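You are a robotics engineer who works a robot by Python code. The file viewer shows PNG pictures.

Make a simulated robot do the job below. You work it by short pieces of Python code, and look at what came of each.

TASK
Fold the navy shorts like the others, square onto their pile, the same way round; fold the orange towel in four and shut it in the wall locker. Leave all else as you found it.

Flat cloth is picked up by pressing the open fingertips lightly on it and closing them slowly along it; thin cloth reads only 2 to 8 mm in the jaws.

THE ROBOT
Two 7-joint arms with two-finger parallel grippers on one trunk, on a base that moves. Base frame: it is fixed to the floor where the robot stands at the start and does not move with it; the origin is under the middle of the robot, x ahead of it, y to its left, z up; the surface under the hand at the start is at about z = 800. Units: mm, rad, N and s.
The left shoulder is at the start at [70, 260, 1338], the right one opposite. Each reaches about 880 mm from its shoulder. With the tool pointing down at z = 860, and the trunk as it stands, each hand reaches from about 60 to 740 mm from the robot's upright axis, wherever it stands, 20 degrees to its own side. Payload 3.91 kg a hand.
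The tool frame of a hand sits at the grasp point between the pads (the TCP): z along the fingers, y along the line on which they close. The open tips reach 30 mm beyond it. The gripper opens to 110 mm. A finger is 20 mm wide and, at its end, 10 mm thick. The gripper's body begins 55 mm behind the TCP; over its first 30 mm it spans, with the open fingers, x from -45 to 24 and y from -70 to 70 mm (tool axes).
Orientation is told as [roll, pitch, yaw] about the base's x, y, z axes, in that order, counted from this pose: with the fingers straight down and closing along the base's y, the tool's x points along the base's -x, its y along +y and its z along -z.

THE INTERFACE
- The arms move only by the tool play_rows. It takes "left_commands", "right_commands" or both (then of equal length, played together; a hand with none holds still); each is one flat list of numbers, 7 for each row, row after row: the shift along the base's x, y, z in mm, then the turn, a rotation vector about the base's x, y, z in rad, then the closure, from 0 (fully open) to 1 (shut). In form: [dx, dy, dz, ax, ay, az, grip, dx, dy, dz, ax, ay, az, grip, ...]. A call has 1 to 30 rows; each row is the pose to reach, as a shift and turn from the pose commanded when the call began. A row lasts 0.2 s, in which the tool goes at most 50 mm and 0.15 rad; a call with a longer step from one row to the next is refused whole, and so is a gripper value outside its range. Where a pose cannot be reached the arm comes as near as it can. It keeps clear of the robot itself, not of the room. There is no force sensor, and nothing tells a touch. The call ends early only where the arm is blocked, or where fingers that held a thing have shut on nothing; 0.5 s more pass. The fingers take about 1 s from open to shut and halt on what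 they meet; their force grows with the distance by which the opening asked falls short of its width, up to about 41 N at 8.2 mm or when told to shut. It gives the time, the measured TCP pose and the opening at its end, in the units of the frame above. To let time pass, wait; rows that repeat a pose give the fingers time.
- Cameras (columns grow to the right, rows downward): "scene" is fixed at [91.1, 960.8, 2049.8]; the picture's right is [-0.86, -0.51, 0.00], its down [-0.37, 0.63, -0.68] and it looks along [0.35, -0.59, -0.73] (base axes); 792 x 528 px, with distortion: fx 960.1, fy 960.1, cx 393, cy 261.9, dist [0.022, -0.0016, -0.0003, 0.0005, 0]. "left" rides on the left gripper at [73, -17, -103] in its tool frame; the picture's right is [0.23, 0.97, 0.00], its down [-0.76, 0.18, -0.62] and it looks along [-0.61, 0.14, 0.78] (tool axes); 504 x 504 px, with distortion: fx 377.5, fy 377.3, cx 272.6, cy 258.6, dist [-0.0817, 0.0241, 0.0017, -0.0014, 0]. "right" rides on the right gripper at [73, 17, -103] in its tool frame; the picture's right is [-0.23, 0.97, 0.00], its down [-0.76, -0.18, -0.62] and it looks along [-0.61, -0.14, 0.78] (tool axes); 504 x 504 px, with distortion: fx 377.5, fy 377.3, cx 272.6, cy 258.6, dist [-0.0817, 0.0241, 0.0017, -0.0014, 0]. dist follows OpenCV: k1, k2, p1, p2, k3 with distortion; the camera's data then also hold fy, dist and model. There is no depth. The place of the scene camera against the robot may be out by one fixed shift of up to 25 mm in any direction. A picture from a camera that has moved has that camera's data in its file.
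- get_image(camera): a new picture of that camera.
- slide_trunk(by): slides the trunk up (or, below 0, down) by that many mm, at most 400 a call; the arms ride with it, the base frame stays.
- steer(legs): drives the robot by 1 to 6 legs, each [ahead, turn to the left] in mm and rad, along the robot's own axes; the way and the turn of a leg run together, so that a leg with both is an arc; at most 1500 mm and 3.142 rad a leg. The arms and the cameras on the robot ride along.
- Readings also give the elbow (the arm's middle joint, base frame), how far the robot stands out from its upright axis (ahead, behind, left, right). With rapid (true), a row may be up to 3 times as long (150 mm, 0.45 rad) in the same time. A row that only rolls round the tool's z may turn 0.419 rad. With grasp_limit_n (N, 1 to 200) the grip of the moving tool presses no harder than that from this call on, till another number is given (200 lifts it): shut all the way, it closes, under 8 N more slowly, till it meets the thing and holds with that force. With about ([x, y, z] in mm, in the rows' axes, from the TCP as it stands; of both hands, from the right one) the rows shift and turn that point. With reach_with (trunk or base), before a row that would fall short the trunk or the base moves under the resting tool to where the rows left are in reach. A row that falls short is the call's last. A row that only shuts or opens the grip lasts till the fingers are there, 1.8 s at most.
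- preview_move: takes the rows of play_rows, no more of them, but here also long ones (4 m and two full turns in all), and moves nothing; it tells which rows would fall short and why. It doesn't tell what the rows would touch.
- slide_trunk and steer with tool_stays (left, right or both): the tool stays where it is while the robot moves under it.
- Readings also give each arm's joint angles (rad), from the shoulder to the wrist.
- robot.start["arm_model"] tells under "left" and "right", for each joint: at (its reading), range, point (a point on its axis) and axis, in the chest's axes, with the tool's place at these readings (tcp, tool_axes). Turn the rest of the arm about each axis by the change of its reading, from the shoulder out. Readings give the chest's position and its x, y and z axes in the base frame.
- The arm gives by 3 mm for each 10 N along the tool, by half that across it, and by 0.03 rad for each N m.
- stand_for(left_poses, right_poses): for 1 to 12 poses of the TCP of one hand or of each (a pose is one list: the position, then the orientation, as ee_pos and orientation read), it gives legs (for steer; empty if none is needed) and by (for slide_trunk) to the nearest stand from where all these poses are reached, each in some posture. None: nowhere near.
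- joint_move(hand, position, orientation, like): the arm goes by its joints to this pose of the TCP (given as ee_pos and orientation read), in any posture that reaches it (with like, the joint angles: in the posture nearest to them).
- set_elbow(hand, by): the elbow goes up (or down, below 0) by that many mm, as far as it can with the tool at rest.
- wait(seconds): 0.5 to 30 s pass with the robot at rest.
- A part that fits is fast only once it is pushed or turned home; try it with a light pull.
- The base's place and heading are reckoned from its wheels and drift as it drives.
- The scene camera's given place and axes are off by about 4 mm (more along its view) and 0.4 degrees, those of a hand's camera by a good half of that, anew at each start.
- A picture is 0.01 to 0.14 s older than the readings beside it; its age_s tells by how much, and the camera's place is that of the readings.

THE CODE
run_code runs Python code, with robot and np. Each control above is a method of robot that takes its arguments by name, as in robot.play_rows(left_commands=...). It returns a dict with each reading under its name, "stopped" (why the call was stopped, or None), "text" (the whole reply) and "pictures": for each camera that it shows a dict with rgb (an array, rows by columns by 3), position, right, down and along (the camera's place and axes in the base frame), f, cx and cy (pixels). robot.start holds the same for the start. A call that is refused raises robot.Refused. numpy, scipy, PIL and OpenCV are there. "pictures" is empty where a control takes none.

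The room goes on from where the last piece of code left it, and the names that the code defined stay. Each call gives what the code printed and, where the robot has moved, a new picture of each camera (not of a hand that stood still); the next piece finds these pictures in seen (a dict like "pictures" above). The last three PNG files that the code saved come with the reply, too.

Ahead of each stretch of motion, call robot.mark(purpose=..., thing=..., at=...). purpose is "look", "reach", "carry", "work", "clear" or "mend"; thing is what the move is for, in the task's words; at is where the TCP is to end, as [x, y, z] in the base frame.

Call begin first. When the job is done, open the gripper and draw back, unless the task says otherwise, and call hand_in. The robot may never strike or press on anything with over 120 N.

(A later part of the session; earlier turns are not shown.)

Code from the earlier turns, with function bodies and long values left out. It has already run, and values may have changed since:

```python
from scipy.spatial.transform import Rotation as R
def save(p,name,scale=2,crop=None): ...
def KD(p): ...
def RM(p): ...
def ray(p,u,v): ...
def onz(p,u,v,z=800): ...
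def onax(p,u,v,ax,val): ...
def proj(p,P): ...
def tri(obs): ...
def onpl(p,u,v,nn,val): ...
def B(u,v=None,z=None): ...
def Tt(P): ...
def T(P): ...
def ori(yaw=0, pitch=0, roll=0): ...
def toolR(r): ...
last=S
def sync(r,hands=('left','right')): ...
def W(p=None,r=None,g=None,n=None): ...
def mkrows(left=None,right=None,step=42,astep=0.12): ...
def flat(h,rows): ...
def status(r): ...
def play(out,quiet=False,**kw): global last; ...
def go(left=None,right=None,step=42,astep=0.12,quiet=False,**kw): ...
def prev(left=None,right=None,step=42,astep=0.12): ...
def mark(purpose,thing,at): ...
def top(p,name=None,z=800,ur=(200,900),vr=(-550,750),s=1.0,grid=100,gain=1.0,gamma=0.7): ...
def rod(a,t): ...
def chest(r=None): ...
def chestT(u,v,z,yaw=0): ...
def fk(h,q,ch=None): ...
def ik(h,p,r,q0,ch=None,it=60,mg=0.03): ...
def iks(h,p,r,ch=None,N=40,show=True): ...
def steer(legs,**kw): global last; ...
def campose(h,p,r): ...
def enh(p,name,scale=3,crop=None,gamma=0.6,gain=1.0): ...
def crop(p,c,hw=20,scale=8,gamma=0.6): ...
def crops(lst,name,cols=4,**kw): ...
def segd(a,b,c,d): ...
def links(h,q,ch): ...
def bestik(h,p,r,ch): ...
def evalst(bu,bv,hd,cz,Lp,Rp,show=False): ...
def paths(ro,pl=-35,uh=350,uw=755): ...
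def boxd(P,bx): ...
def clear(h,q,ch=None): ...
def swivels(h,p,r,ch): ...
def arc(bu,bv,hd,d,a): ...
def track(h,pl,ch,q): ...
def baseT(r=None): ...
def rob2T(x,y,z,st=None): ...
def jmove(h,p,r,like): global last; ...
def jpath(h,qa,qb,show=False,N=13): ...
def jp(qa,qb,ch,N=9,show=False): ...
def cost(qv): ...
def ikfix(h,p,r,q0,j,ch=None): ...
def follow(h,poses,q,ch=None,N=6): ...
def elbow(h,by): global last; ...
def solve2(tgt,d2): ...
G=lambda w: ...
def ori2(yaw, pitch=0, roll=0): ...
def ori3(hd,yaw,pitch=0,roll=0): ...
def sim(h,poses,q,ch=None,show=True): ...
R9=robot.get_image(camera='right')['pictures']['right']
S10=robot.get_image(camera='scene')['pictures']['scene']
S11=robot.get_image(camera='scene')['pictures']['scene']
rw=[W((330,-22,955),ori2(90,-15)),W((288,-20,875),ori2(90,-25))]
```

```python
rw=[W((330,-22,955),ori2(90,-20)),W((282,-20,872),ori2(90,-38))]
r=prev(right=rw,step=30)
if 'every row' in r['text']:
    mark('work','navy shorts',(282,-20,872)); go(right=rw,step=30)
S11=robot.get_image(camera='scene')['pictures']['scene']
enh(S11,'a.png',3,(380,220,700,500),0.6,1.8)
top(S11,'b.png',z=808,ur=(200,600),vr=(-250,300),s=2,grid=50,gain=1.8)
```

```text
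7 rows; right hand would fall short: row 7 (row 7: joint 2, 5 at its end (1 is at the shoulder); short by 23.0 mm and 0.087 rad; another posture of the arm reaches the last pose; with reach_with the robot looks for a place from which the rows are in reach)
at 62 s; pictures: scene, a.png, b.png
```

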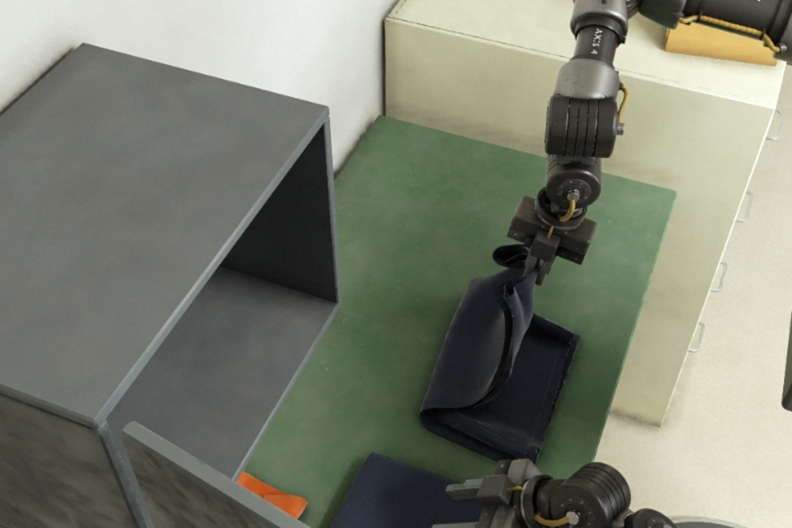

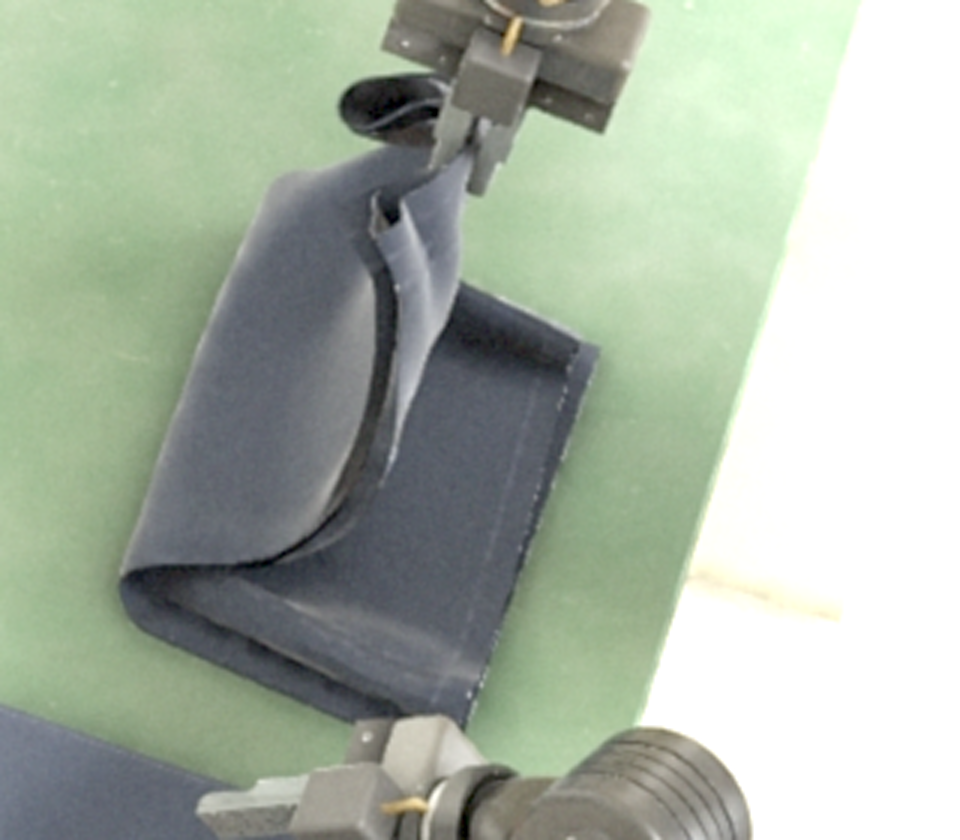

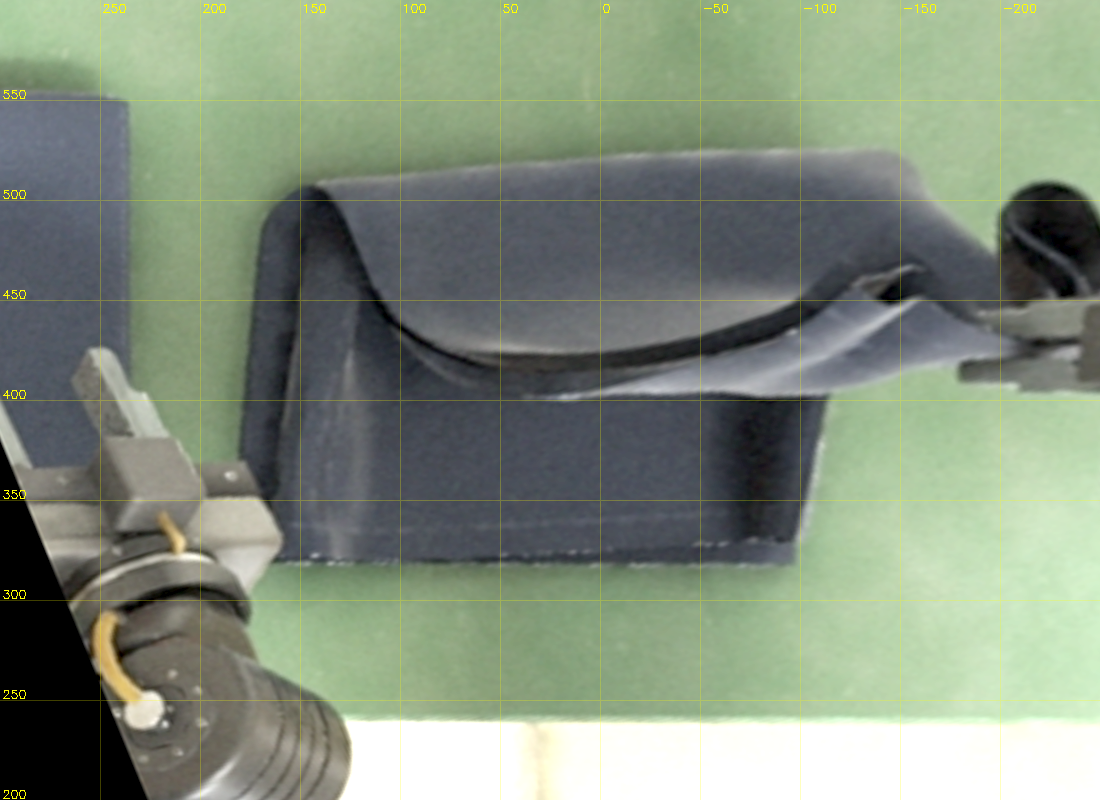

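```python
rw=[W((335,-20,950),ori2(90,-15)),W((284,-15,868),ori2(90,-24))]
r=prev(right=rw+[W((270,-15,842),ori2(90,-24))],step=30)
if 'every row' in r['text']:
    mark('work','navy shorts',(284,-15,868)); go(right=rw,step=30)
S11=robot.get_image(camera='scene')['pictures']['scene']
enh(S11,'a.png',3,(380,220,700,500),0.6,1.8)
top(S11,'b.png',z=815,ur=(200,600),vr=(-250,300),s=2,grid=50,gain=1.8)
```

```text
8 rows; every row is in reach
left tcp [371.3 339.  930. ] ypr [  2.2 -52.1  -0.3] w 49.8 elbow [   8.2  547.6 1057. ] q [0.014, 0.789, -0.831, 2.19, 0.562, -1.025, 0.564]
right tcp [283.1 -14.8 869.2] ypr [ 89.9   0.  -23.8] w 7.6 elbow [ 356.5 -112.7 1239. ] q [1.351, -0.215, -2.344, 2.0, -1.309, -0.799, 2.389]
t 64.8 base [-76.7, 20.2, 0.174] chest z 1339.2 stopped None
at 65 s; pictures: scene, right, a.png, b.png
```

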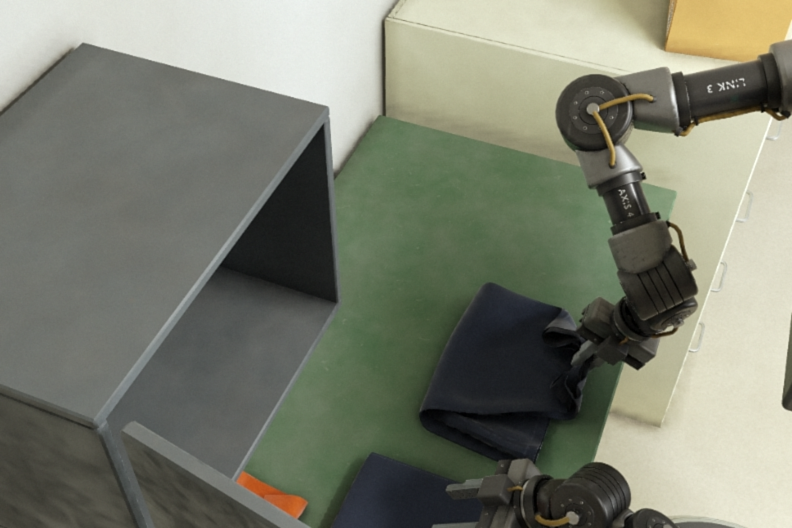

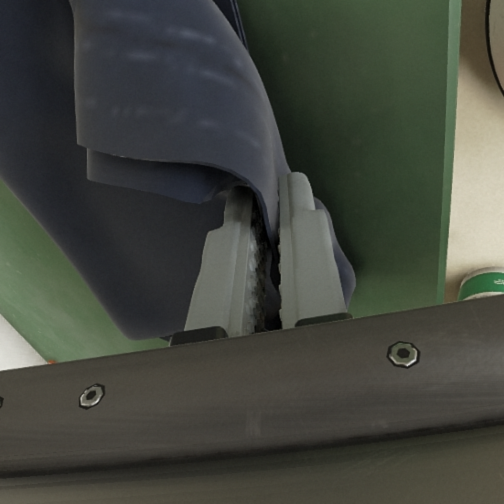

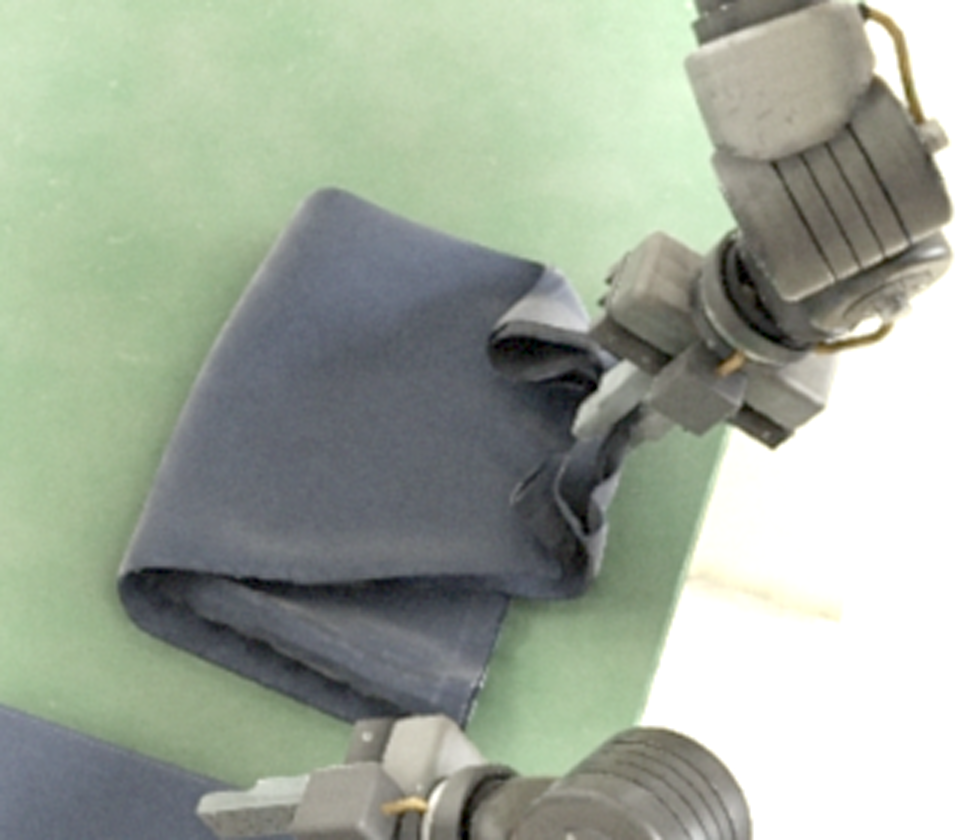

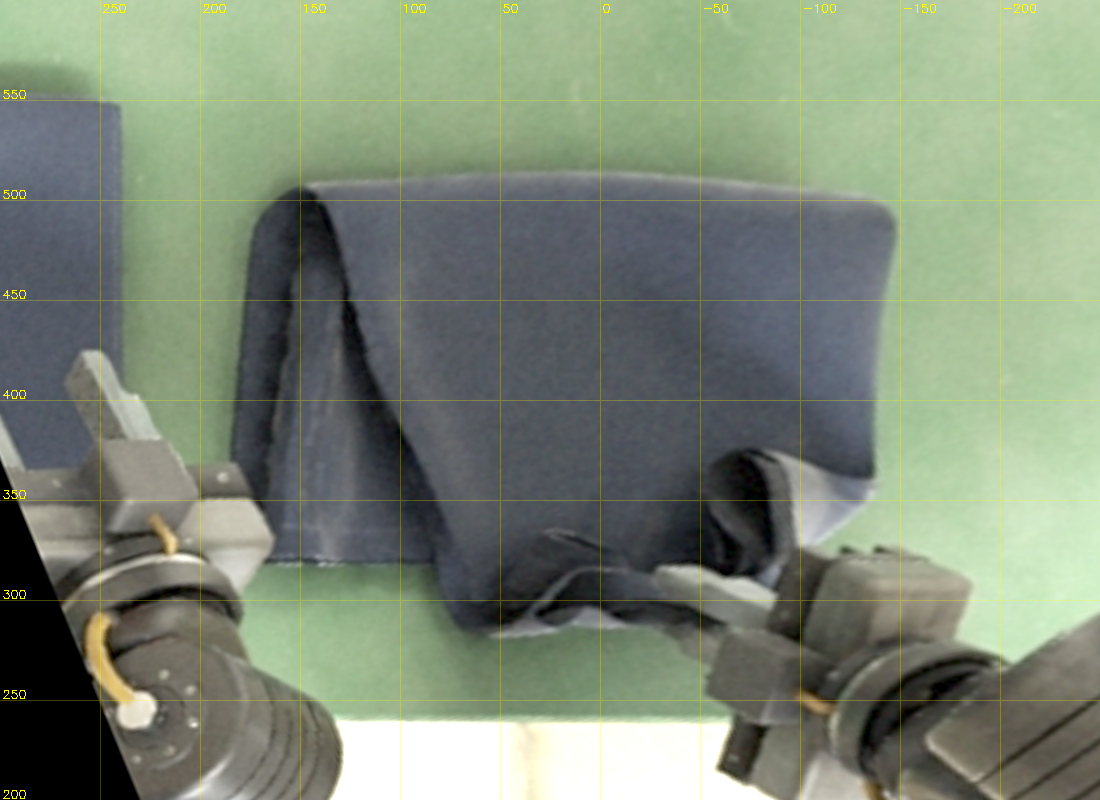

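```python
mark('work','navy shorts',(280,-15,843))
go(right=[W((281,-15,843),ori2(90,-24),n=2),W((258,-17,846),ori2(90,-14),G(50),n=5)])
S11=robot.get_image(camera='scene')['pictures']['scene']
enh(S11,'a.png',3,(380,220,700,500),0.6,1.8)
```

```text
left tcp [371.4 338.8 930.1] ypr [  2.1 -52.1  -0.2] w 49.8 elbow [   8.2  547.6 1057. ] q [0.014, 0.789, -0.831, 2.19, 0.562, -1.025, 0.564]
right tcp [257.2 -16.7 847.8] ypr [ 89.9   0.  -14.3] w 50.4 elbow [ 359.5 -147.5 1218. ] q [1.295, -0.113, -2.278, 1.969, -1.192, -0.717, 2.169]
t 67.1 base [-76.7, 20.2, 0.174] chest z 1339.4 stopped None
at 68 s; pictures: scene, right, a.png
```

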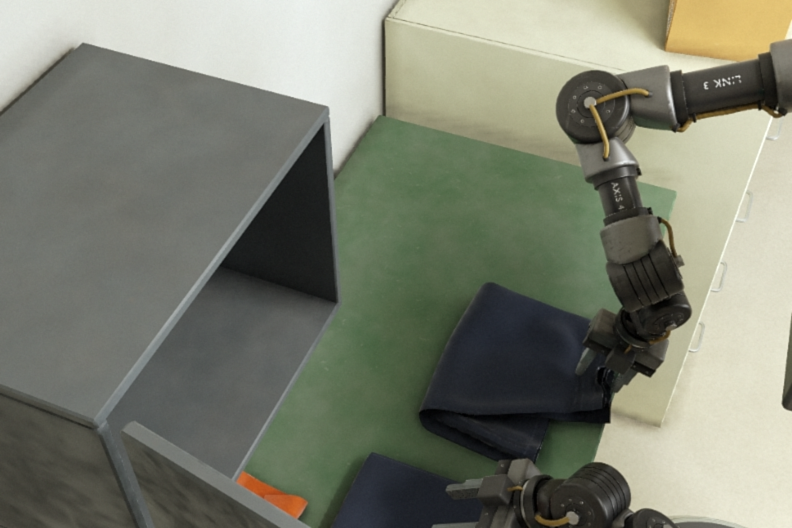

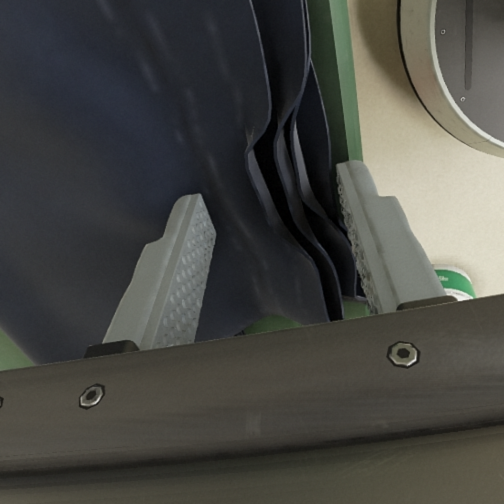

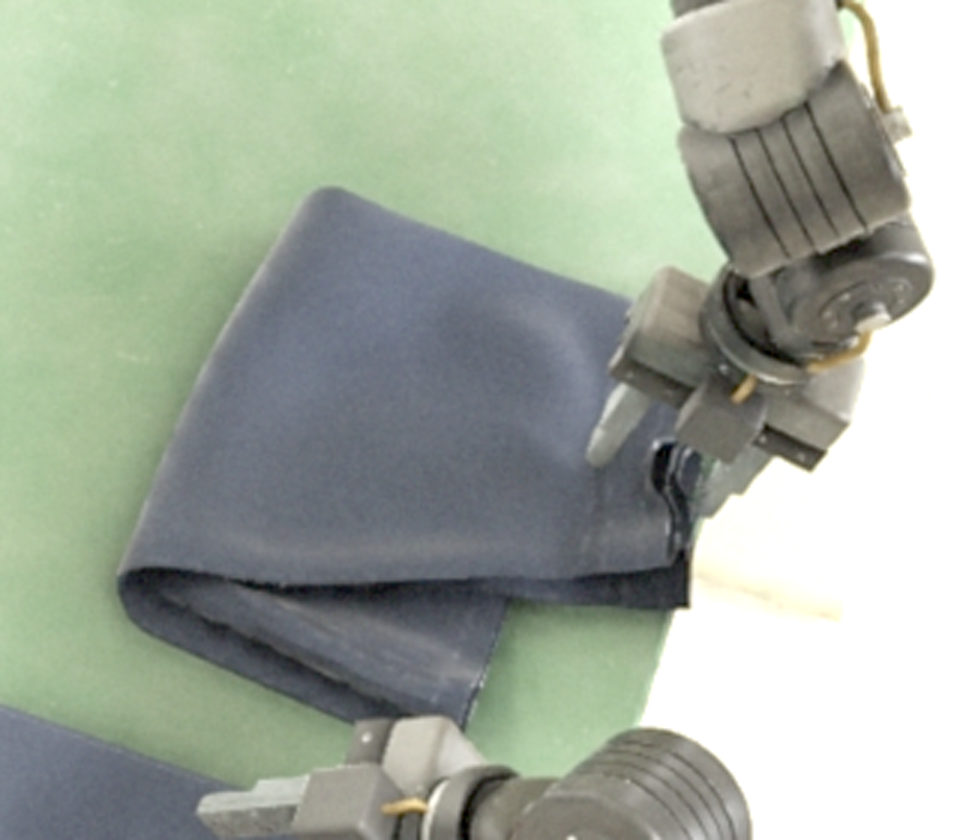

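```python
def reachrow(h,z,cz,pitch,y,yaw=90):
    ch=(np.array([0,0,cz*1.]),np.eye(3)); out=''
    r=R.from_euler('y',np.radians(pitch))*R.from_euler('z',np.radians(yaw))
    for x in range(250,830,30):
        ok=False
        for s in ([1.7,0.1,-2.2,2.0,-1.0,-0.1,1.5],[1.3,0,-2.2,0.8,-0.9,0.3,1.0],[2.1,-0.1,-2.4,2.2,-0.8,0,1.9]):
            q,a,b=ik(h,np.array([x,y,z],float),r,s,ch,it=40)
            if a+200*b<3 and q[1]>-0.33: ok=True;break
        out+=f'{x:4d}' if ok else '   .'
    return out
for cz in (1338,1425):
  for z,pit in ((1115,0),(1115,-20),(1115,15),(1030,0),(862,0),(862,-20)):
    for y in (-95,20):
        print(cz,z,pit,y,reachrow('right',z,cz,pit,y))
```

```text
1338 1115 0 -95    .   . 310 340 370 400 430 460 490 520 550 580 610 640 670   .   .   .   .   .
1338 1115 0 20  250 280 310 340 370 400 430 460 490 520 550 580 610   .   .   .   .   .   .   .
1338 1115 -20 -95    .   .   .   . 370 400 430 460 490 520 550 580 610 640 670 700 730 760   .   .
1338 1115 -20 20    .   .   . 340 370 400 430 460 490 520 550 580 610 640 670 700   .   .   .   .
1338 1115 15 -95    . 280 310 340 370 400 430 460 490 520 550 580 610   .   .   .   .   .   .   .
1338 1115 15 20  250 280 310 340 370 400 430 460 490 520 550   .   .   .   .   .   .   .   .   .
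1338 1030 0 -95    . 280 310 340 370 400 430 460 490 520 550 580 610 640 670   .   .   .   .   .
1338 1030 0 20  250 280 310 340 370 400 430 460 490 520 550 580 610   .   .   .   .   .   .   .
1338 862 0 -95  250 280 310 340 370 400 430 460 490 520 550 580 610 640   .   .   .   .   .   .
1338 862 0 20  250 280 310 340 370 400 430 460 490 520 550   .   .   .   .   .   .   .   .   .
1338 862 -20 -95    . 280 310 340 370 400 430 460 490 520 550 580 610 640 670 700   .   .   .   .
1338 862 -20 20    .   .   . 340 370 400 430 460 490 520 550 580 610 640   .   .   .   .   .   .
1425 1115 0 -95    . 280 310 340 370 400 430 460 490 520 550 580 610 640 670   .   .   .   .   .
1425 1115 0 20  250 280 310 340 370 400 430 460 490 520 550 580 610   .   .   .   .   .   .   .
1425 1115 -20 -95    .   .   . 340 370 400 430 460 490 520 550 580 610 640 670 700 730 760   .   .
1425 1115 -20 20    .   .   .   . 370 400 430 460 490 520 550 580 610 640 670 700   .   .   .   .
1425 1115 15 -95  250 280 310 340 370 400 430 460 490 520 550 580 610   .   .   .   .   .   .   .
1425 1115 15 20  250 280 310 340 370 400 430 460 490 520 550   .   .   .   .   .   .   .   .   .
1425 1030 0 -95  250 280 310 340 370 400 430 460 490 520 550 580 610 640 670   .   .   .   .   .
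1425 1030 0 20  250 280 310 340 370 400 430 460 490 520 550 580   .   .   .   .   .   .   .   .
1425 862 0 -95  250 280 310 340 370 400 430 460 490 520 550 580   .   .   .   .   .   .   .   .
1425 862 0 20  250 280 310 340 370 400 430 460 490 520   .   .   .   .   .   .   .   .   .   .
1425 862 -20 -95  250 280 310 340 370 400 430 460 490 520 550 580 610 640 670   .   .   .   .   .
1425 862 -20 20  250 280 310 340 370 400 430 460 490 520 550 580   .   .   .   .   .   .   .   .
at 68 s; pictures: none, as the robot has not moved
```

```python
ql=np.array(last['left_joint angles'])
print('direct'); sim('left',[((450,200,920),ori2(-45,-45)),((500,105,900),ori2(-90,-30)),((490,105,900),ori2(-90,0))],ql)
lw=[W((420,280,935),ori2(-25,-50),G(62)),W((520,120,915),ori2(-90,-45))]
rw=[W((275,-25,915),ori2(90,-10),G(62)),W((470,-110,930),ori2(90,0))]
r=prev(left=lw,right=rw)
r=prev(left=lw+[W((490,105,900),ori2(-90,5))],right=rw+[W((490,-85,900),ori2(90,5))])
```

```text
direct
   l [450 200 920] [ 0.41  0.47 -1.09  1.94  0.5  -1.31 -0.15] 0 elbow [ 139.  446. 1024.] (252, 293)
   l [500 105 900] [ 0.46  0.08 -0.71  1.57 -0.23 -1.46 -0.65] 0 elbow [ 179.  310. 1010.] (237, 408)
   l [490 105 900] [ 0.52 -0.24 -0.21  1.27 -0.35 -1.85 -0.96] 0 elbow [ 204.  206. 1038.] (179, 452)
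14 rows; every row is in reach
22 rows; every row is in reach
at 68 s; pictures: scene
```

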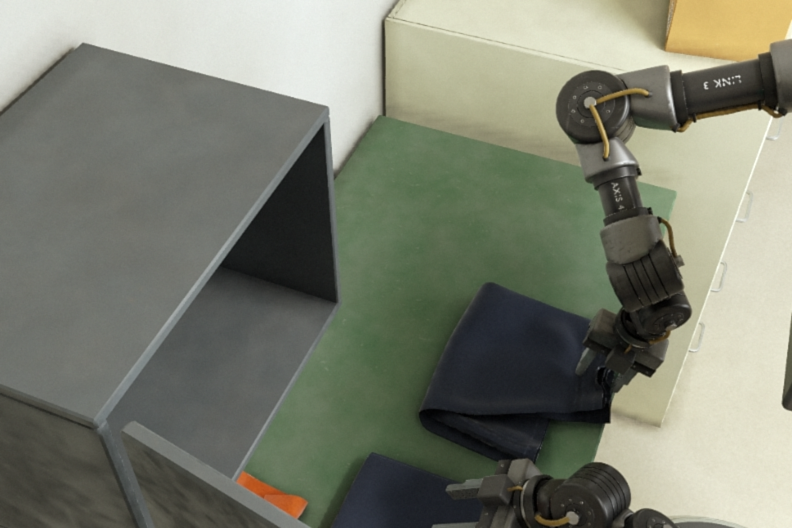

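```python
mark('reach','folded navy shorts',(480,-110,930))
go(right=[W((272,-22,905),ori2(90,-10),G(62)),W((480,-120,935),ori2(90,0))])
S12=robot.get_image(camera='scene')['pictures']['scene']; R12=robot.get_image(camera='right')['pictures']['right']
enh(S12,'a.png',3,(380,220,700,500),0.6,1.8)
top(S12,'b.png',z=815,ur=(200,600),vr=(-250,400),s=2,grid=50,gain=1.8)
top(R12,'c.png',z=815,ur=(200,600),vr=(-250,400),s=2,grid=50,gain=1.8)
```

```text
left tcp [371.2 339.  930.1] ypr [  2.2 -52.1  -0.3] w 49.8 elbow [   8.2  547.6 1056. ] q [0.012, 0.789, -0.829, 2.192, 0.56, -1.026, 0.562]
right tcp [ 479.2 -119.8  936.4] ypr [90.1 -0.1 -0.1] w 62.4 elbow [ 381.3 -295.2 1327. ] q [1.585, 0.284, -2.145, 1.506, -1.0, 0.047, 1.264]
t 70.4 base [-76.7, 20.2, 0.174] chest z 1338.7 stopped None
at 70 s; pictures: scene, right, a.png, b.png, c.png
```

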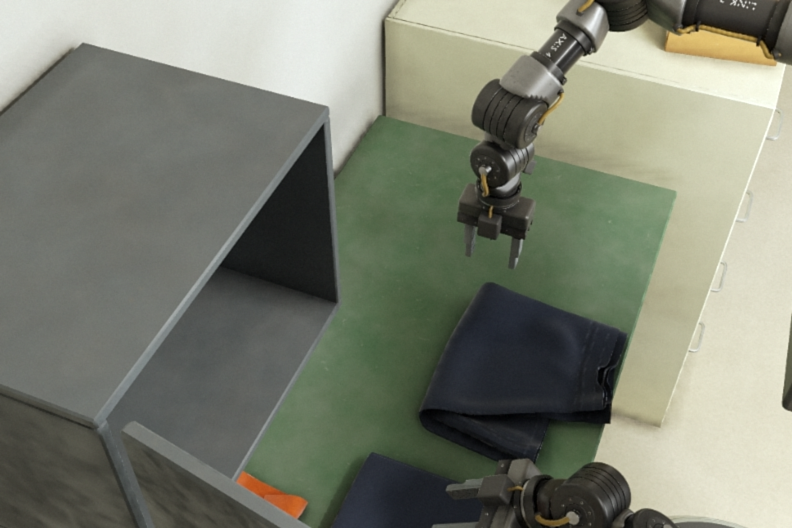

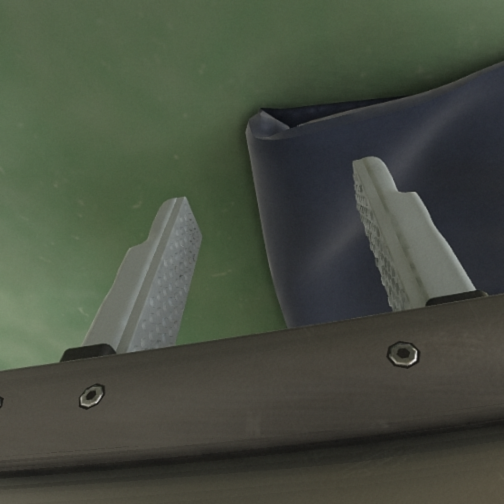

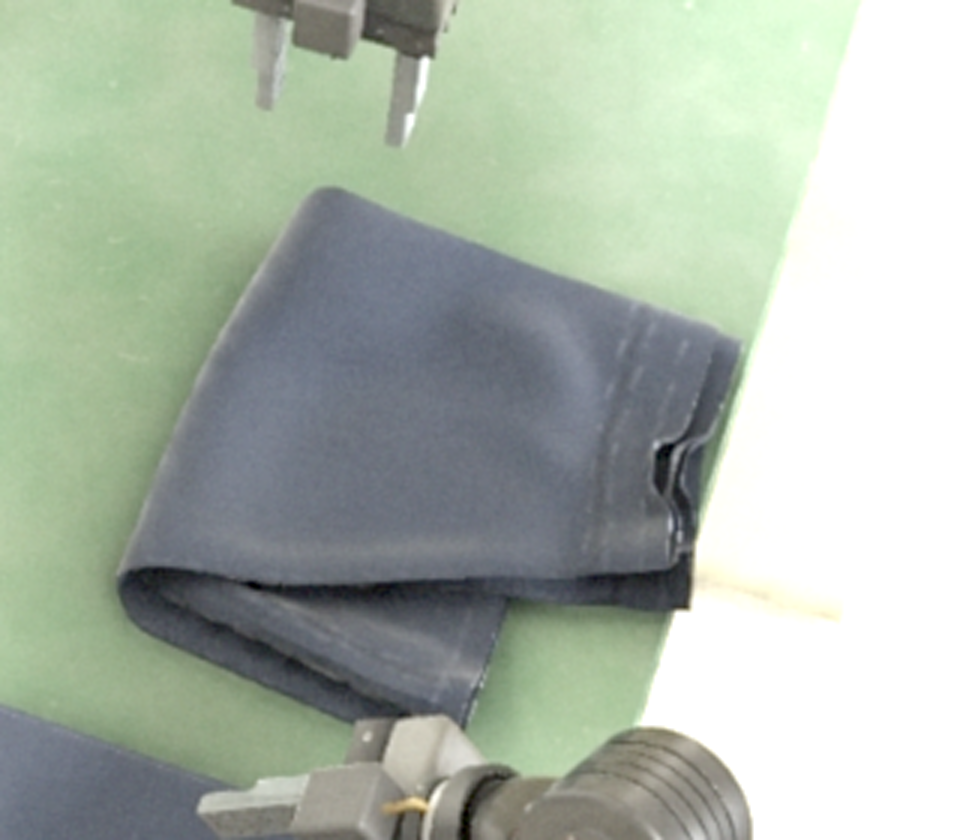

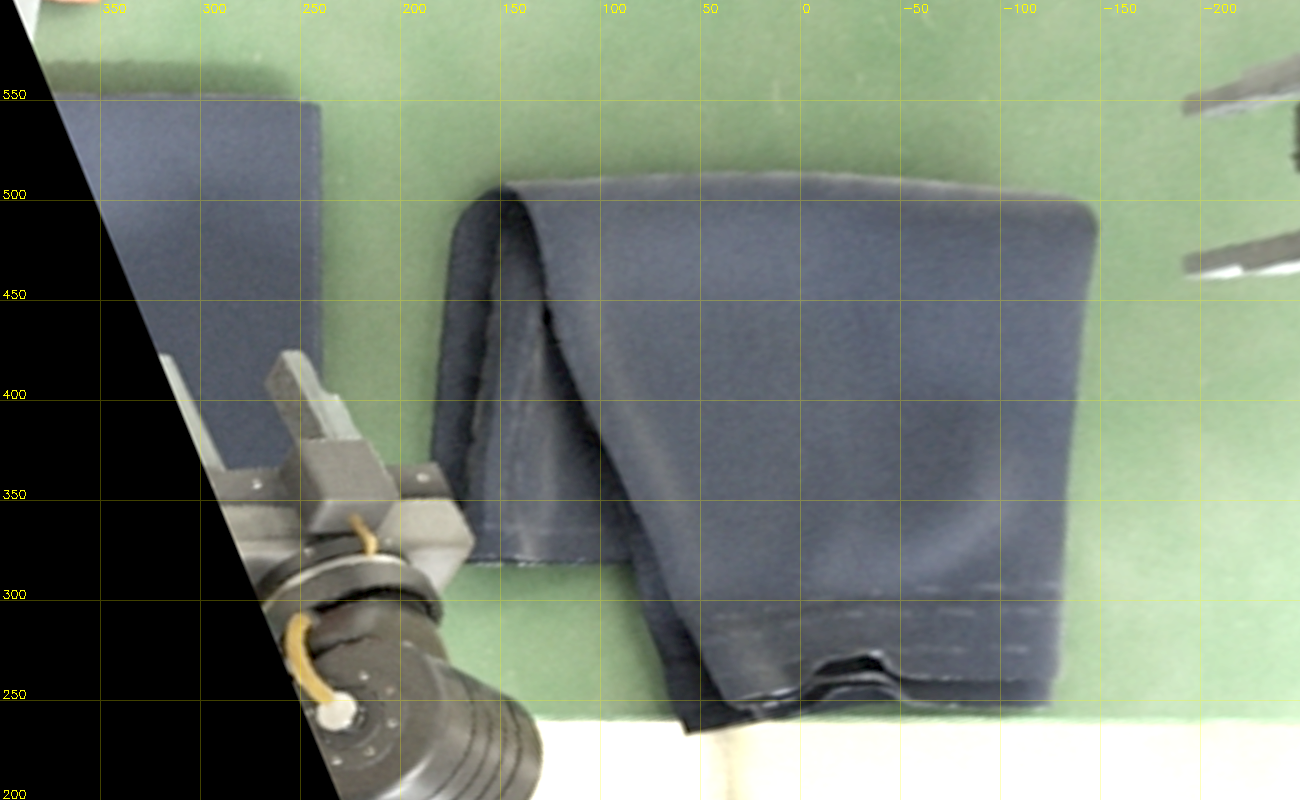

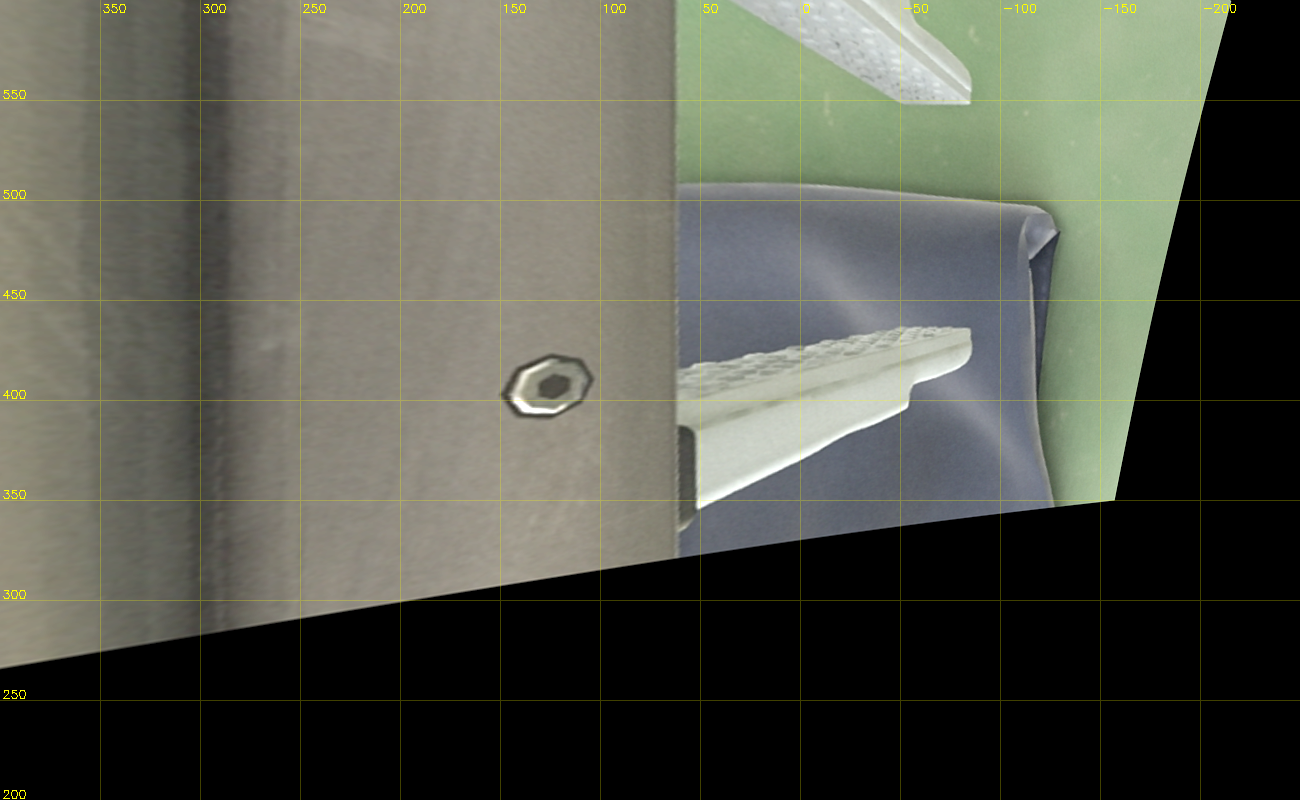

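```python
def sweep(h,p,o,q,q3end,ch=None):
    Q=[]; q=q.copy()
    for q3 in np.linspace(q[2],q3end,16):
        q[2]=q3; q,er=ikfix(h,B(p),o,q,2,ch); Q.append(q.copy())
    Q=np.array(Q); print('   min',np.round(Q.min(0),2),'max',np.round(Q.max(0),2),'clear',np.min([clear(h,x,ch) for x in Q],0)); return Q[-1]
ql=np.array(last['left_joint angles'])
for p,o in (((530,130,905),ori2(-80,-45)),((520,120,905),ori2(-90,-35,-10)),((530,120,905),ori2(-90,-45,-15))):
    q=sim('left',[((420,280,935),ori2(-25,-50)),(p,o)],ql); q=sweep('left',p,o,q,-2.1); sim('left',[((485,105,880),ori2(-90,6))],q)
```

```text
l [420 280 935] [ 0.23  0.66 -0.93  2.1   0.48 -1.17  0.17] 0 elbow [  74.  509. 1036.] (260, 251)
   l [530 130 905] [ 0.63  0.29 -1.13  1.58  0.04 -1.23 -0.3 ] 0 elbow [ 217.  384. 1047.] (236, 330)
   min [ 0.63  0.17 -2.1   1.54 -0.72 -1.23 -0.3 ] max [ 1.35  0.34 -1.13  1.58  0.04 -0.95  1.35] clear [183 288]
   l [485 105 880] [ 1.35 -0.07 -1.99  0.89 -1.18  0.16  0.99] 0 elbow [ 356.  252. 1245.] (156, 424)
   l [420 280 935] [ 0.23  0.66 -0.93  2.1   0.48 -1.17  0.17] 0 elbow [  74.  509. 1036.] (260, 251)
   l [520 120 905] [ 0.64  0.27 -0.87  1.55 -0.76 -1.09  0.02] 0 elbow [ 227.  382. 1054.] (184, 329)
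   min [ 0.64  0.24 -2.1   1.55 -0.79 -1.09  0.02] max [ 1.39  0.36 -0.87  1.57 -0.57 -0.68  1.05] clear [163 276]
   l [485 105 880] [ 1.37 -0.08 -2.05  0.92 -1.13  0.2   1.03] 0 elbow [ 358.  251. 1252.] (158, 425)
   l [420 280 935] [ 0.23  0.66 -0.93  2.1   0.48 -1.17  0.17] 0 elbow [  74.  509. 1036.] (260, 251)
   l [530 120 905] [ 0.66  0.38 -1.11  1.6  -0.3  -0.92 -0.18] 0 elbow [ 221.  419. 1063.] (218, 292)
   min [ 0.66  0.33 -2.1   1.6  -0.3  -0.92 -0.18] max [ 1.3   0.43 -1.11  1.6  -0.21 -0.8   0.7 ] clear [185 254]
   l [485 105 880] [ 1.32 -0.06 -1.91  0.86 -1.23  0.1   0.94] 0 elbow [ 354.  253. 1237.] (153, 423)
at 70 s; pictures: none, as the robot has not moved
```

```python
lw=[W((425,275,940),ori2(-25,-50),G(62)),W((530,125,915),ori2(-90,-42,-12))]
r=prev(left=lw)
if 'every row' in r['text']:
    mark('reach','folded navy shorts',(530,125,915)); go(left=lw,quiet=True)
    z=last['left_elbow'][2]; r=elbow('left',float(1270-z))
```

```text
14 rows; every row is in reach
left tcp [529.3 124.9 915.4] ypr [-98.2  -9.   42.6] w 62.0 elbow [ 354.6  379.7 1267. ] q [1.426, 0.262, -2.213, 1.623, -0.36, -0.768, 0.974]
right tcp [ 479.4 -119.6  936.5] ypr [90.1 -0.1 -0.1] w 62.4 elbow [ 381.5 -294.2 1327. ] q [1.585, 0.284, -2.145, 1.508, -1.0, 0.045, 1.265]
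t 75.9 base [-76.7, 20.2, 0.174] chest z 1339.0 stopped None
at 76 s; pictures: scene, left
```

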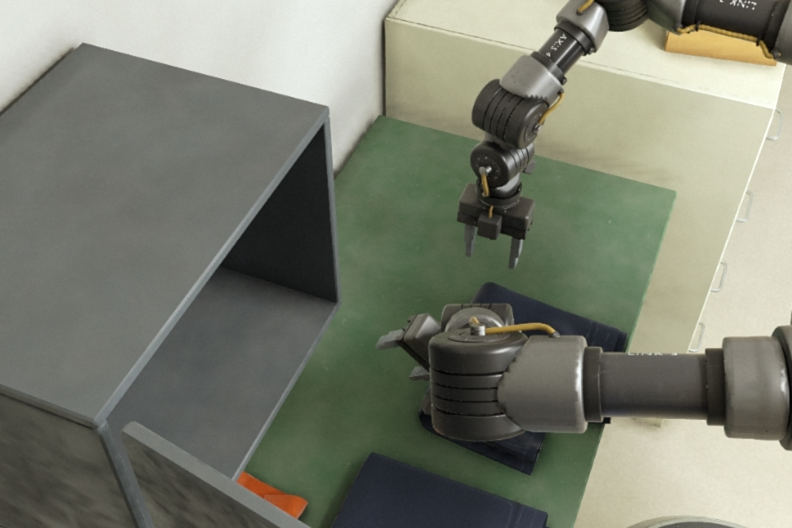

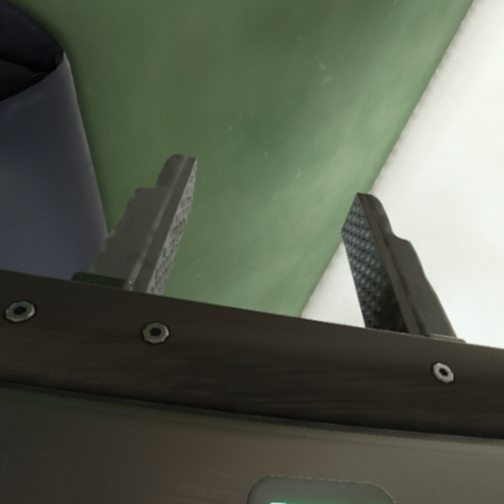

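```python
ql=np.array(last['left_joint angles']); qr=np.array(last['right_joint angles'])
pk=[((482,100,834),6),((440,100,980),0),((385,100,1105),0)]
ql=sim('left',[(p,ori2(-90,t,-4)) for p,t in pk],ql); qr=sim('right',[((p[0],p[1]-180,p[2]),ori2(90,t,4)) for p,t in pk],qr)
b=baseT()
for d,a in ((60,30),(90,30),(60,36)):
    F=arc(*b,d,a); ch=chestT(F[0],F[1],1338,F[2]); print('F',np.round(F))
    ld=[((250,468,1105),0),((340,468,1015),-5),((420,468,940),-12),((497,468,866),-15)]
    sim('left',[(p,ori2(-90,t,-4)) for p,t in ld],ql,ch); sim('right',[((p[0],p[1]-180,p[2]),ori2(90,t,6)) for p,t in ld],qr,ch)
```

```text
l [482 100 834] [ 1.3  -0.09 -2.14  0.84 -0.98  0.26  1.02] 0 elbow [ 350.  246. 1223.] (159, 430)
   l [440 100 980] [ 1.57  0.13 -1.92  1.55 -1.15  0.01  1.39] 0 elbow [ 370.  327. 1327.] (166, 347)
   l [ 385  100 1105] [ 1.78  0.19 -1.75  1.9  -1.3   0.14  1.68] 0 elbow [ 360.  350. 1412.] (202, 327)
   r [482 -80 834] [ 1.36  0.12 -2.19  1.09 -0.88  0.21  1.11] 0 elbow [ 375. -234. 1241.] (357, 746)
   r [440 -80 980] [ 1.64  0.3  -2.05  1.72 -1.04  0.01  1.43] 0 elbow [ 380. -300. 1350.] (369, 750)
   r [ 385  -80 1105] [ 1.88  0.37 -1.91  2.06 -1.17  0.14  1.71] 0 elbow [ 361. -323. 1441.] (384, 749)
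F [-16.  48.  32.]
   l [ 250  468 1105] [ 1.84  0.62 -1.84  2.11 -1.3   0.17  0.93] 0 elbow [  74.  638. 1416.] (318, 121)
   l [ 340  468 1015] [ 1.64  0.46 -1.9   1.76 -1.15 -0.    0.73] 0 elbow [ 132.  612. 1351.] (239, 106)
   l [420 468 940] [ 1.48  0.32 -1.94  1.4  -0.95 -0.07  0.53] 0 elbow [ 170.  576. 1294.] (189, 131)
   l [497 468 866] [ 1.32  0.06 -2.02  0.82 -0.79  0.11  0.31] 0 elbow [ 219.  495. 1232.] (144, 191)
   r [ 250  288 1105] [ 1.86 -0.17 -1.75  2.01 -1.21  0.07  2.74] 0 elbow [ 433.  128. 1438.] (185, 407)
   r [ 340  288 1015] [ 1.71 -0.08 -1.97  1.85 -1.14 -0.12  2.46] 0 elbow [ 466.  109. 1377.] (174, 404)
   r [420 288 940] [ 1.59 -0.05 -2.14  1.64 -1.05 -0.25  2.22] 0 elbow [ 477.   99. 1327.] (156, 401)
   r [497 288 866] [ 1.45 -0.03 -2.26  1.32 -0.88 -0.24  1.95] 0 elbow [ 479.   88. 1273.] (119, 397)
F [12. 57. 32.]
   l [ 250  468 1105] [ 1.84  0.66 -1.83  2.23 -1.31  0.15  1.01] 0 elbow [  88.  654. 1414.] (318, 102)
   l [ 340  468 1015] [ 1.63  0.51 -1.88  1.88 -1.17 -0.05  0.8 ] 0 elbow [ 145.  631. 1348.] (239, 83)
   l [420 468 940] [ 1.47  0.38 -1.92  1.54 -0.97 -0.14  0.58] 0 elbow [ 181.  600. 1291.] (189, 106)
   l [497 468 866] [ 1.33  0.16 -1.97  1.04 -0.8  -0.03  0.36] 0 elbow [ 227.  534. 1235.] (142, 165)
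   r [ 250  288 1105] [ 1.87 -0.22 -1.73  2.06 -1.21  0.05  2.84] 0 elbow [ 445.  150. 1441.] (162, 407)
   r [ 340  288 1015] [ 1.71 -0.12 -1.97  1.92 -1.15 -0.14  2.57] 0 elbow [ 484.  130. 1379.] (150, 404)
   r [420 288 940] [ 1.59 -0.08 -2.14  1.72 -1.07 -0.28  2.33] 0 elbow [ 498.  117. 1329.] (139, 397)
   r [497 288 866] [ 1.46 -0.04 -2.27  1.42 -0.9  -0.3   2.04] 0 elbow [ 505.  100. 1276.] (109, 393)
F [-17.  51.  38.]
   l [ 250  468 1105] [ 1.83  0.47 -1.85  1.99 -1.28  0.19  0.87] 0 elbow [  62.  622. 1420.] (318, 139)
   l [ 340  468 1015] [ 1.64  0.3  -1.92  1.63 -1.13  0.05  0.67] 0 elbow [ 120.  592. 1354.] (239, 128)
   l [420 468 940] [ 1.49  0.15 -1.97  1.25 -0.93  0.01  0.47] 0 elbow [ 159.  551. 1294.] (189, 157)
   l [497 468 866] [ 1.29 -0.19 -2.14  0.48 -0.78  0.31  0.25] 0 elbow [ 212.  436. 1219.] (147, 205)
   r [ 250  288 1105] [ 1.87 -0.07 -1.76  2.12 -1.21  0.04  2.85] 0 elbow [ 447.  154. 1442.] (158, 407)
   r [ 340  288 1015] [ 1.7   0.03 -1.98  1.97 -1.17 -0.16  2.56] 0 elbow [ 486.  131. 1376.] (148, 404)
   r [420 288 940] [ 1.58  0.08 -2.13  1.76 -1.08 -0.31  2.31] 0 elbow [ 500.  116. 1326.] (137, 396)
   r [497 288 866] [ 1.45  0.12 -2.24  1.46 -0.9  -0.33  2.01] 0 elbow [ 506.   99. 1275.] (107, 392)
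at 76 s; pictures: none, as the robot has not moved
```

```python
for d,a in ((30,32),(30,37),(45,40),(10,34)):
    F=arc(*b,d,a); ch=chestT(F[0],F[1],1338,F[2]); print('F',d,a,np.round(F))
    ld=[((255,468,1105),0),((340,468,1015),-8),((420,468,940),-16),((494,468,866),-22)]
    sim('left',[(p,ori2(-90,t,4)) for p,t in ld],ql,ch); sim('right',[((p[0],p[1]-180,p[2]),ori2(90,t,12)) for p,t in ld],qr,ch)
```

```text
F 30 32 [-45.  40.  34.]
   l [ 255  468 1105] [ 1.86  0.44 -1.9   1.97 -1.34  0.12  0.92] 0 elbow [  81.  597. 1431.] (313, 146)
   l [ 340  468 1015] [ 1.66  0.32 -1.96  1.66 -1.15 -0.09  0.75] 0 elbow [ 124.  576. 1361.] (245, 142)
   l [420 468 940] [ 1.5   0.19 -2.    1.31 -0.92 -0.16  0.55] 0 elbow [ 156.  540. 1298.] (200, 169)
   l [494 468 866] [ 1.31 -0.02 -2.08  0.76 -0.69 -0.03  0.34] 0 elbow [ 190.  465. 1226.] (175, 224)
   r [ 255  288 1105] [ 1.84 -0.04 -1.77  2.06 -1.17 -0.05  2.69] 0 elbow [ 437.  101. 1433.] (202, 406)
   r [ 340  288 1015] [ 1.69  0.02 -1.97  1.9  -1.12 -0.26  2.43] 0 elbow [ 460.   89. 1371.] (191, 411)
   r [420 288 940] [ 1.56  0.06 -2.13  1.68 -1.01 -0.41  2.16] 0 elbow [ 470.   77. 1320.] (173, 420)
   r [494 288 866] [ 1.43  0.06 -2.25  1.38 -0.81 -0.45  1.9 ] 0 elbow [ 467.   70. 1266.] (140, 422)
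F 30 37 [-45.  41.  39.]
   l [ 255  468 1105] [ 1.86  0.32 -1.9   1.87 -1.32  0.15  0.85] 0 elbow [  69.  581. 1434.] (313, 166)
   l [ 340  468 1015] [ 1.67  0.19 -1.97  1.55 -1.13 -0.04  0.69] 0 elbow [ 113.  557. 1362.] (245, 163)
   l [420 468 940] [ 1.5   0.05 -2.03  1.18 -0.9  -0.09  0.5 ] 0 elbow [ 146.  517. 1296.] (200, 193)
   l [494 468 866] [ 1.26 -0.23 -2.16  0.46 -0.68  0.14  0.28] 0 elbow [ 182.  413. 1212.] (177, 235)
   r [ 255  288 1105] [ 1.85  0.04 -1.78  2.16 -1.18 -0.07  2.78] 0 elbow [ 449.  122. 1436.] (179, 406)
   r [ 340  288 1015] [ 1.69  0.11 -1.98  2.   -1.15 -0.3   2.51] 0 elbow [ 475.  107. 1371.] (172, 411)
   r [420 288 940] [ 1.56  0.16 -2.12  1.77 -1.04 -0.46  2.23] 0 elbow [ 488.   91. 1319.] (159, 418)
   r [494 288 866] [ 1.43  0.18 -2.24  1.49 -0.83 -0.52  1.94] 0 elbow [ 488.   79. 1267.] (132, 418)
F 45 40 [-32.  47.  42.]
   l [ 255  468 1105] [ 1.86  0.27 -1.89  1.87 -1.31  0.15  0.85] 0 elbow [  69.  581. 1435.] (313, 166)
   l [ 340  468 1015] [ 1.67  0.14 -1.97  1.55 -1.13 -0.04  0.69] 0 elbow [ 113.  558. 1362.] (245, 162)
   l [420 468 940] [ 1.5   0.   -2.03  1.18 -0.9  -0.09  0.5 ] 0 elbow [ 147.  518. 1296.] (200, 193)
   l [494 468 866] [ 1.26 -0.28 -2.17  0.47 -0.69  0.13  0.28] 0 elbow [ 182.  415. 1212.] (177, 235)
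   r [ 255  288 1105] [ 1.86  0.06 -1.79  2.24 -1.18 -0.1   2.9 ] 0 elbow [ 460.  149. 1441.] (151, 406)
   r [ 340  288 1015] [ 1.69  0.14 -1.99  2.09 -1.18 -0.34  2.62] 0 elbow [ 491.  132. 1372.] (145, 411)
   r [420 288 940] [ 1.56  0.2  -2.13  1.87 -1.08 -0.51  2.34] 0 elbow [ 508.  111. 1318.] (141, 413)
   r [494 288 866] [ 1.43  0.24 -2.24  1.59 -0.86 -0.58  2.02] 0 elbow [ 512.   93. 1267.] (121, 412)
F 10 34 [-64.  34.  36.]
   l [ 255  468 1105] [ 1.86  0.36 -1.92  1.84 -1.32  0.15  0.83] 0 elbow [  66.  577. 1432.] (313, 170)
   l [ 340  468 1015] [ 1.67  0.23 -1.98  1.52 -1.12 -0.03  0.68] 0 elbow [ 110.  553. 1362.] (245, 168)
   l [420 468 940] [ 1.5   0.09 -2.04  1.14 -0.89 -0.07  0.49] 0 elbow [ 144.  511. 1296.] (200, 199)
   l [494 468 866] [ 1.24 -0.24 -2.21  0.33 -0.67  0.23  0.28] 0 elbow [ 180.  391. 1204.] (178, 239)
   r [ 255  288 1105] [ 1.84  0.03 -1.78  2.06 -1.17 -0.04  2.65] 0 elbow [ 432.   94. 1431.] (211, 406)
   r [ 340  288 1015] [ 1.69  0.08 -1.98  1.89 -1.12 -0.26  2.38] 0 elbow [ 454.   82. 1370.] (199, 411)
   r [420 288 940] [ 1.56  0.11 -2.12  1.66 -0.99 -0.4   2.12] 0 elbow [ 462.   70. 1319.] (177, 420)
   r [494 288 866] [ 1.43  0.11 -2.24  1.36 -0.79 -0.43  1.85] 0 elbow [ 458.   65. 1265.] (142, 424)
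at 76 s; pictures: none, as the robot has not moved
```

```python
lw=[W((490,104,895),ori2(-90,-5,-3)),W((484,100,865),ori2(-90,6,0),n=2),W((483,100,834),n=3)]
rw=[W((480,-90,900),ori2(90,4,2)),W((480,-81,865),ori2(90,6,3)),W((480,-81,834))]
r=prev(left=lw,right=rw)
if 'every row' in r['text']:
    mark('reach','folded navy shorts',(483,100,834)); go(left=lw,right=rw)
```

```text
11 rows; every row is in reach
left tcp [482.  100.3 835.9] ypr [-90.    0.   -6.1] w 62.0 elbow [ 346.2  225.3 1223. ] q [1.3, -0.148, -2.187, 0.771, -1.028, 0.284, 1.019]
right tcp [479.4 -80.8 837. ] ypr [89.9 -3.   5.9] w 62.6 elbow [ 375.2 -233.7 1242. ] q [1.358, 0.12, -2.173, 1.103, -0.916, 0.188, 1.103]
t 78.6 base [-76.7, 20.2, 0.174] chest z 1339.0 stopped None
at 79 s; pictures: scene, right, left
```

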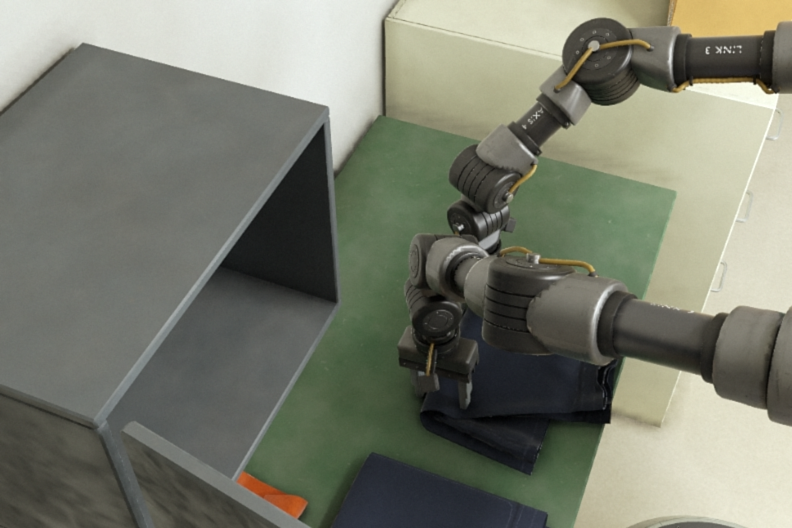

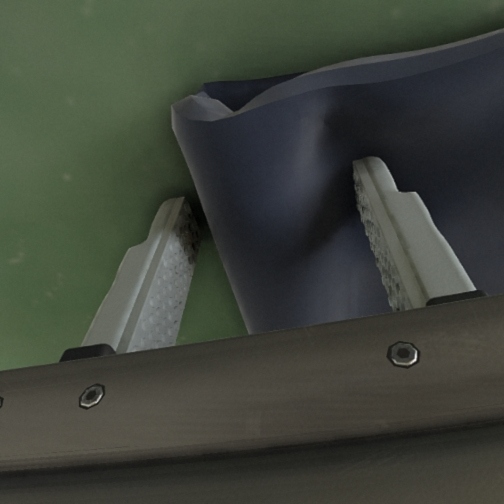

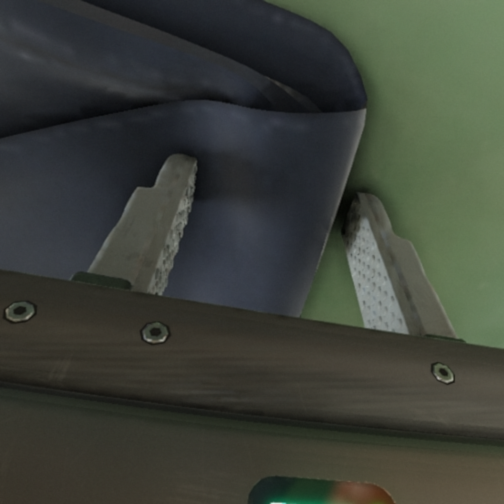

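```python
mark('carry','folded navy shorts',(440,100,980))
go(left=[W((467,100,834),ori2(-90,10,0),G(22),n=6),W((463,100,835),g=1,n=2),W(n=2)],right=[W((464,-81,834.5),ori2(90,10,3),G(22),n=6),W((460,-81,835.5),g=1,n=2),W(n=2)])
go(left=[W((452,100,890),ori2(-90,8,0),n=3),W((405,100,985),ori2(-90,4,0))],right=[W((450,-81,890),ori2(90,8,3)),W((404,-81,985),ori2(90,4,5))],step=32)
enh(robot.get_image(camera='scene')['pictures']['scene'],'a.png',3,(380,200,700,500),0.6,1.8)
```

```text
left tcp [463.2  99.1 839.6] ypr [-89.8  -0.1  -9.9] w 8.6 elbow [ 347.6  228.2 1224. ] q [1.304, -0.14, -2.162, 0.805, -1.073, 0.316, 1.025]
right tcp [461.  -79.2 840.2] ypr [89.7 -3.   9.8] w 11.8 elbow [ 376.2 -233.8 1245. ] q [1.368, 0.119, -2.19, 1.133, -0.929, 0.246, 1.133]
t 81.2 base [-76.7, 20.2, 0.174] chest z 1338.9 stopped None
left tcp [403.6  99.8 986.1] ypr [-90.    0.   -4.1] w 8.0 elbow [ 370.4  314.8 1331. ] q [1.585, 0.099, -1.915, 1.628, -1.234, 0.066, 1.494]
right tcp [402.5 -80.8 987.1] ypr [89.8 -5.1  3.8] w 11.0 elbow [ 377.8 -312.9 1352. ] q [1.651, 0.339, -2.028, 1.84, -1.051, 0.035, 1.51]
t 83.1 base [-76.7, 20.2, 0.174] chest z 1335.9 stopped None
at 84 s; pictures: scene, right, left, a.png
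```

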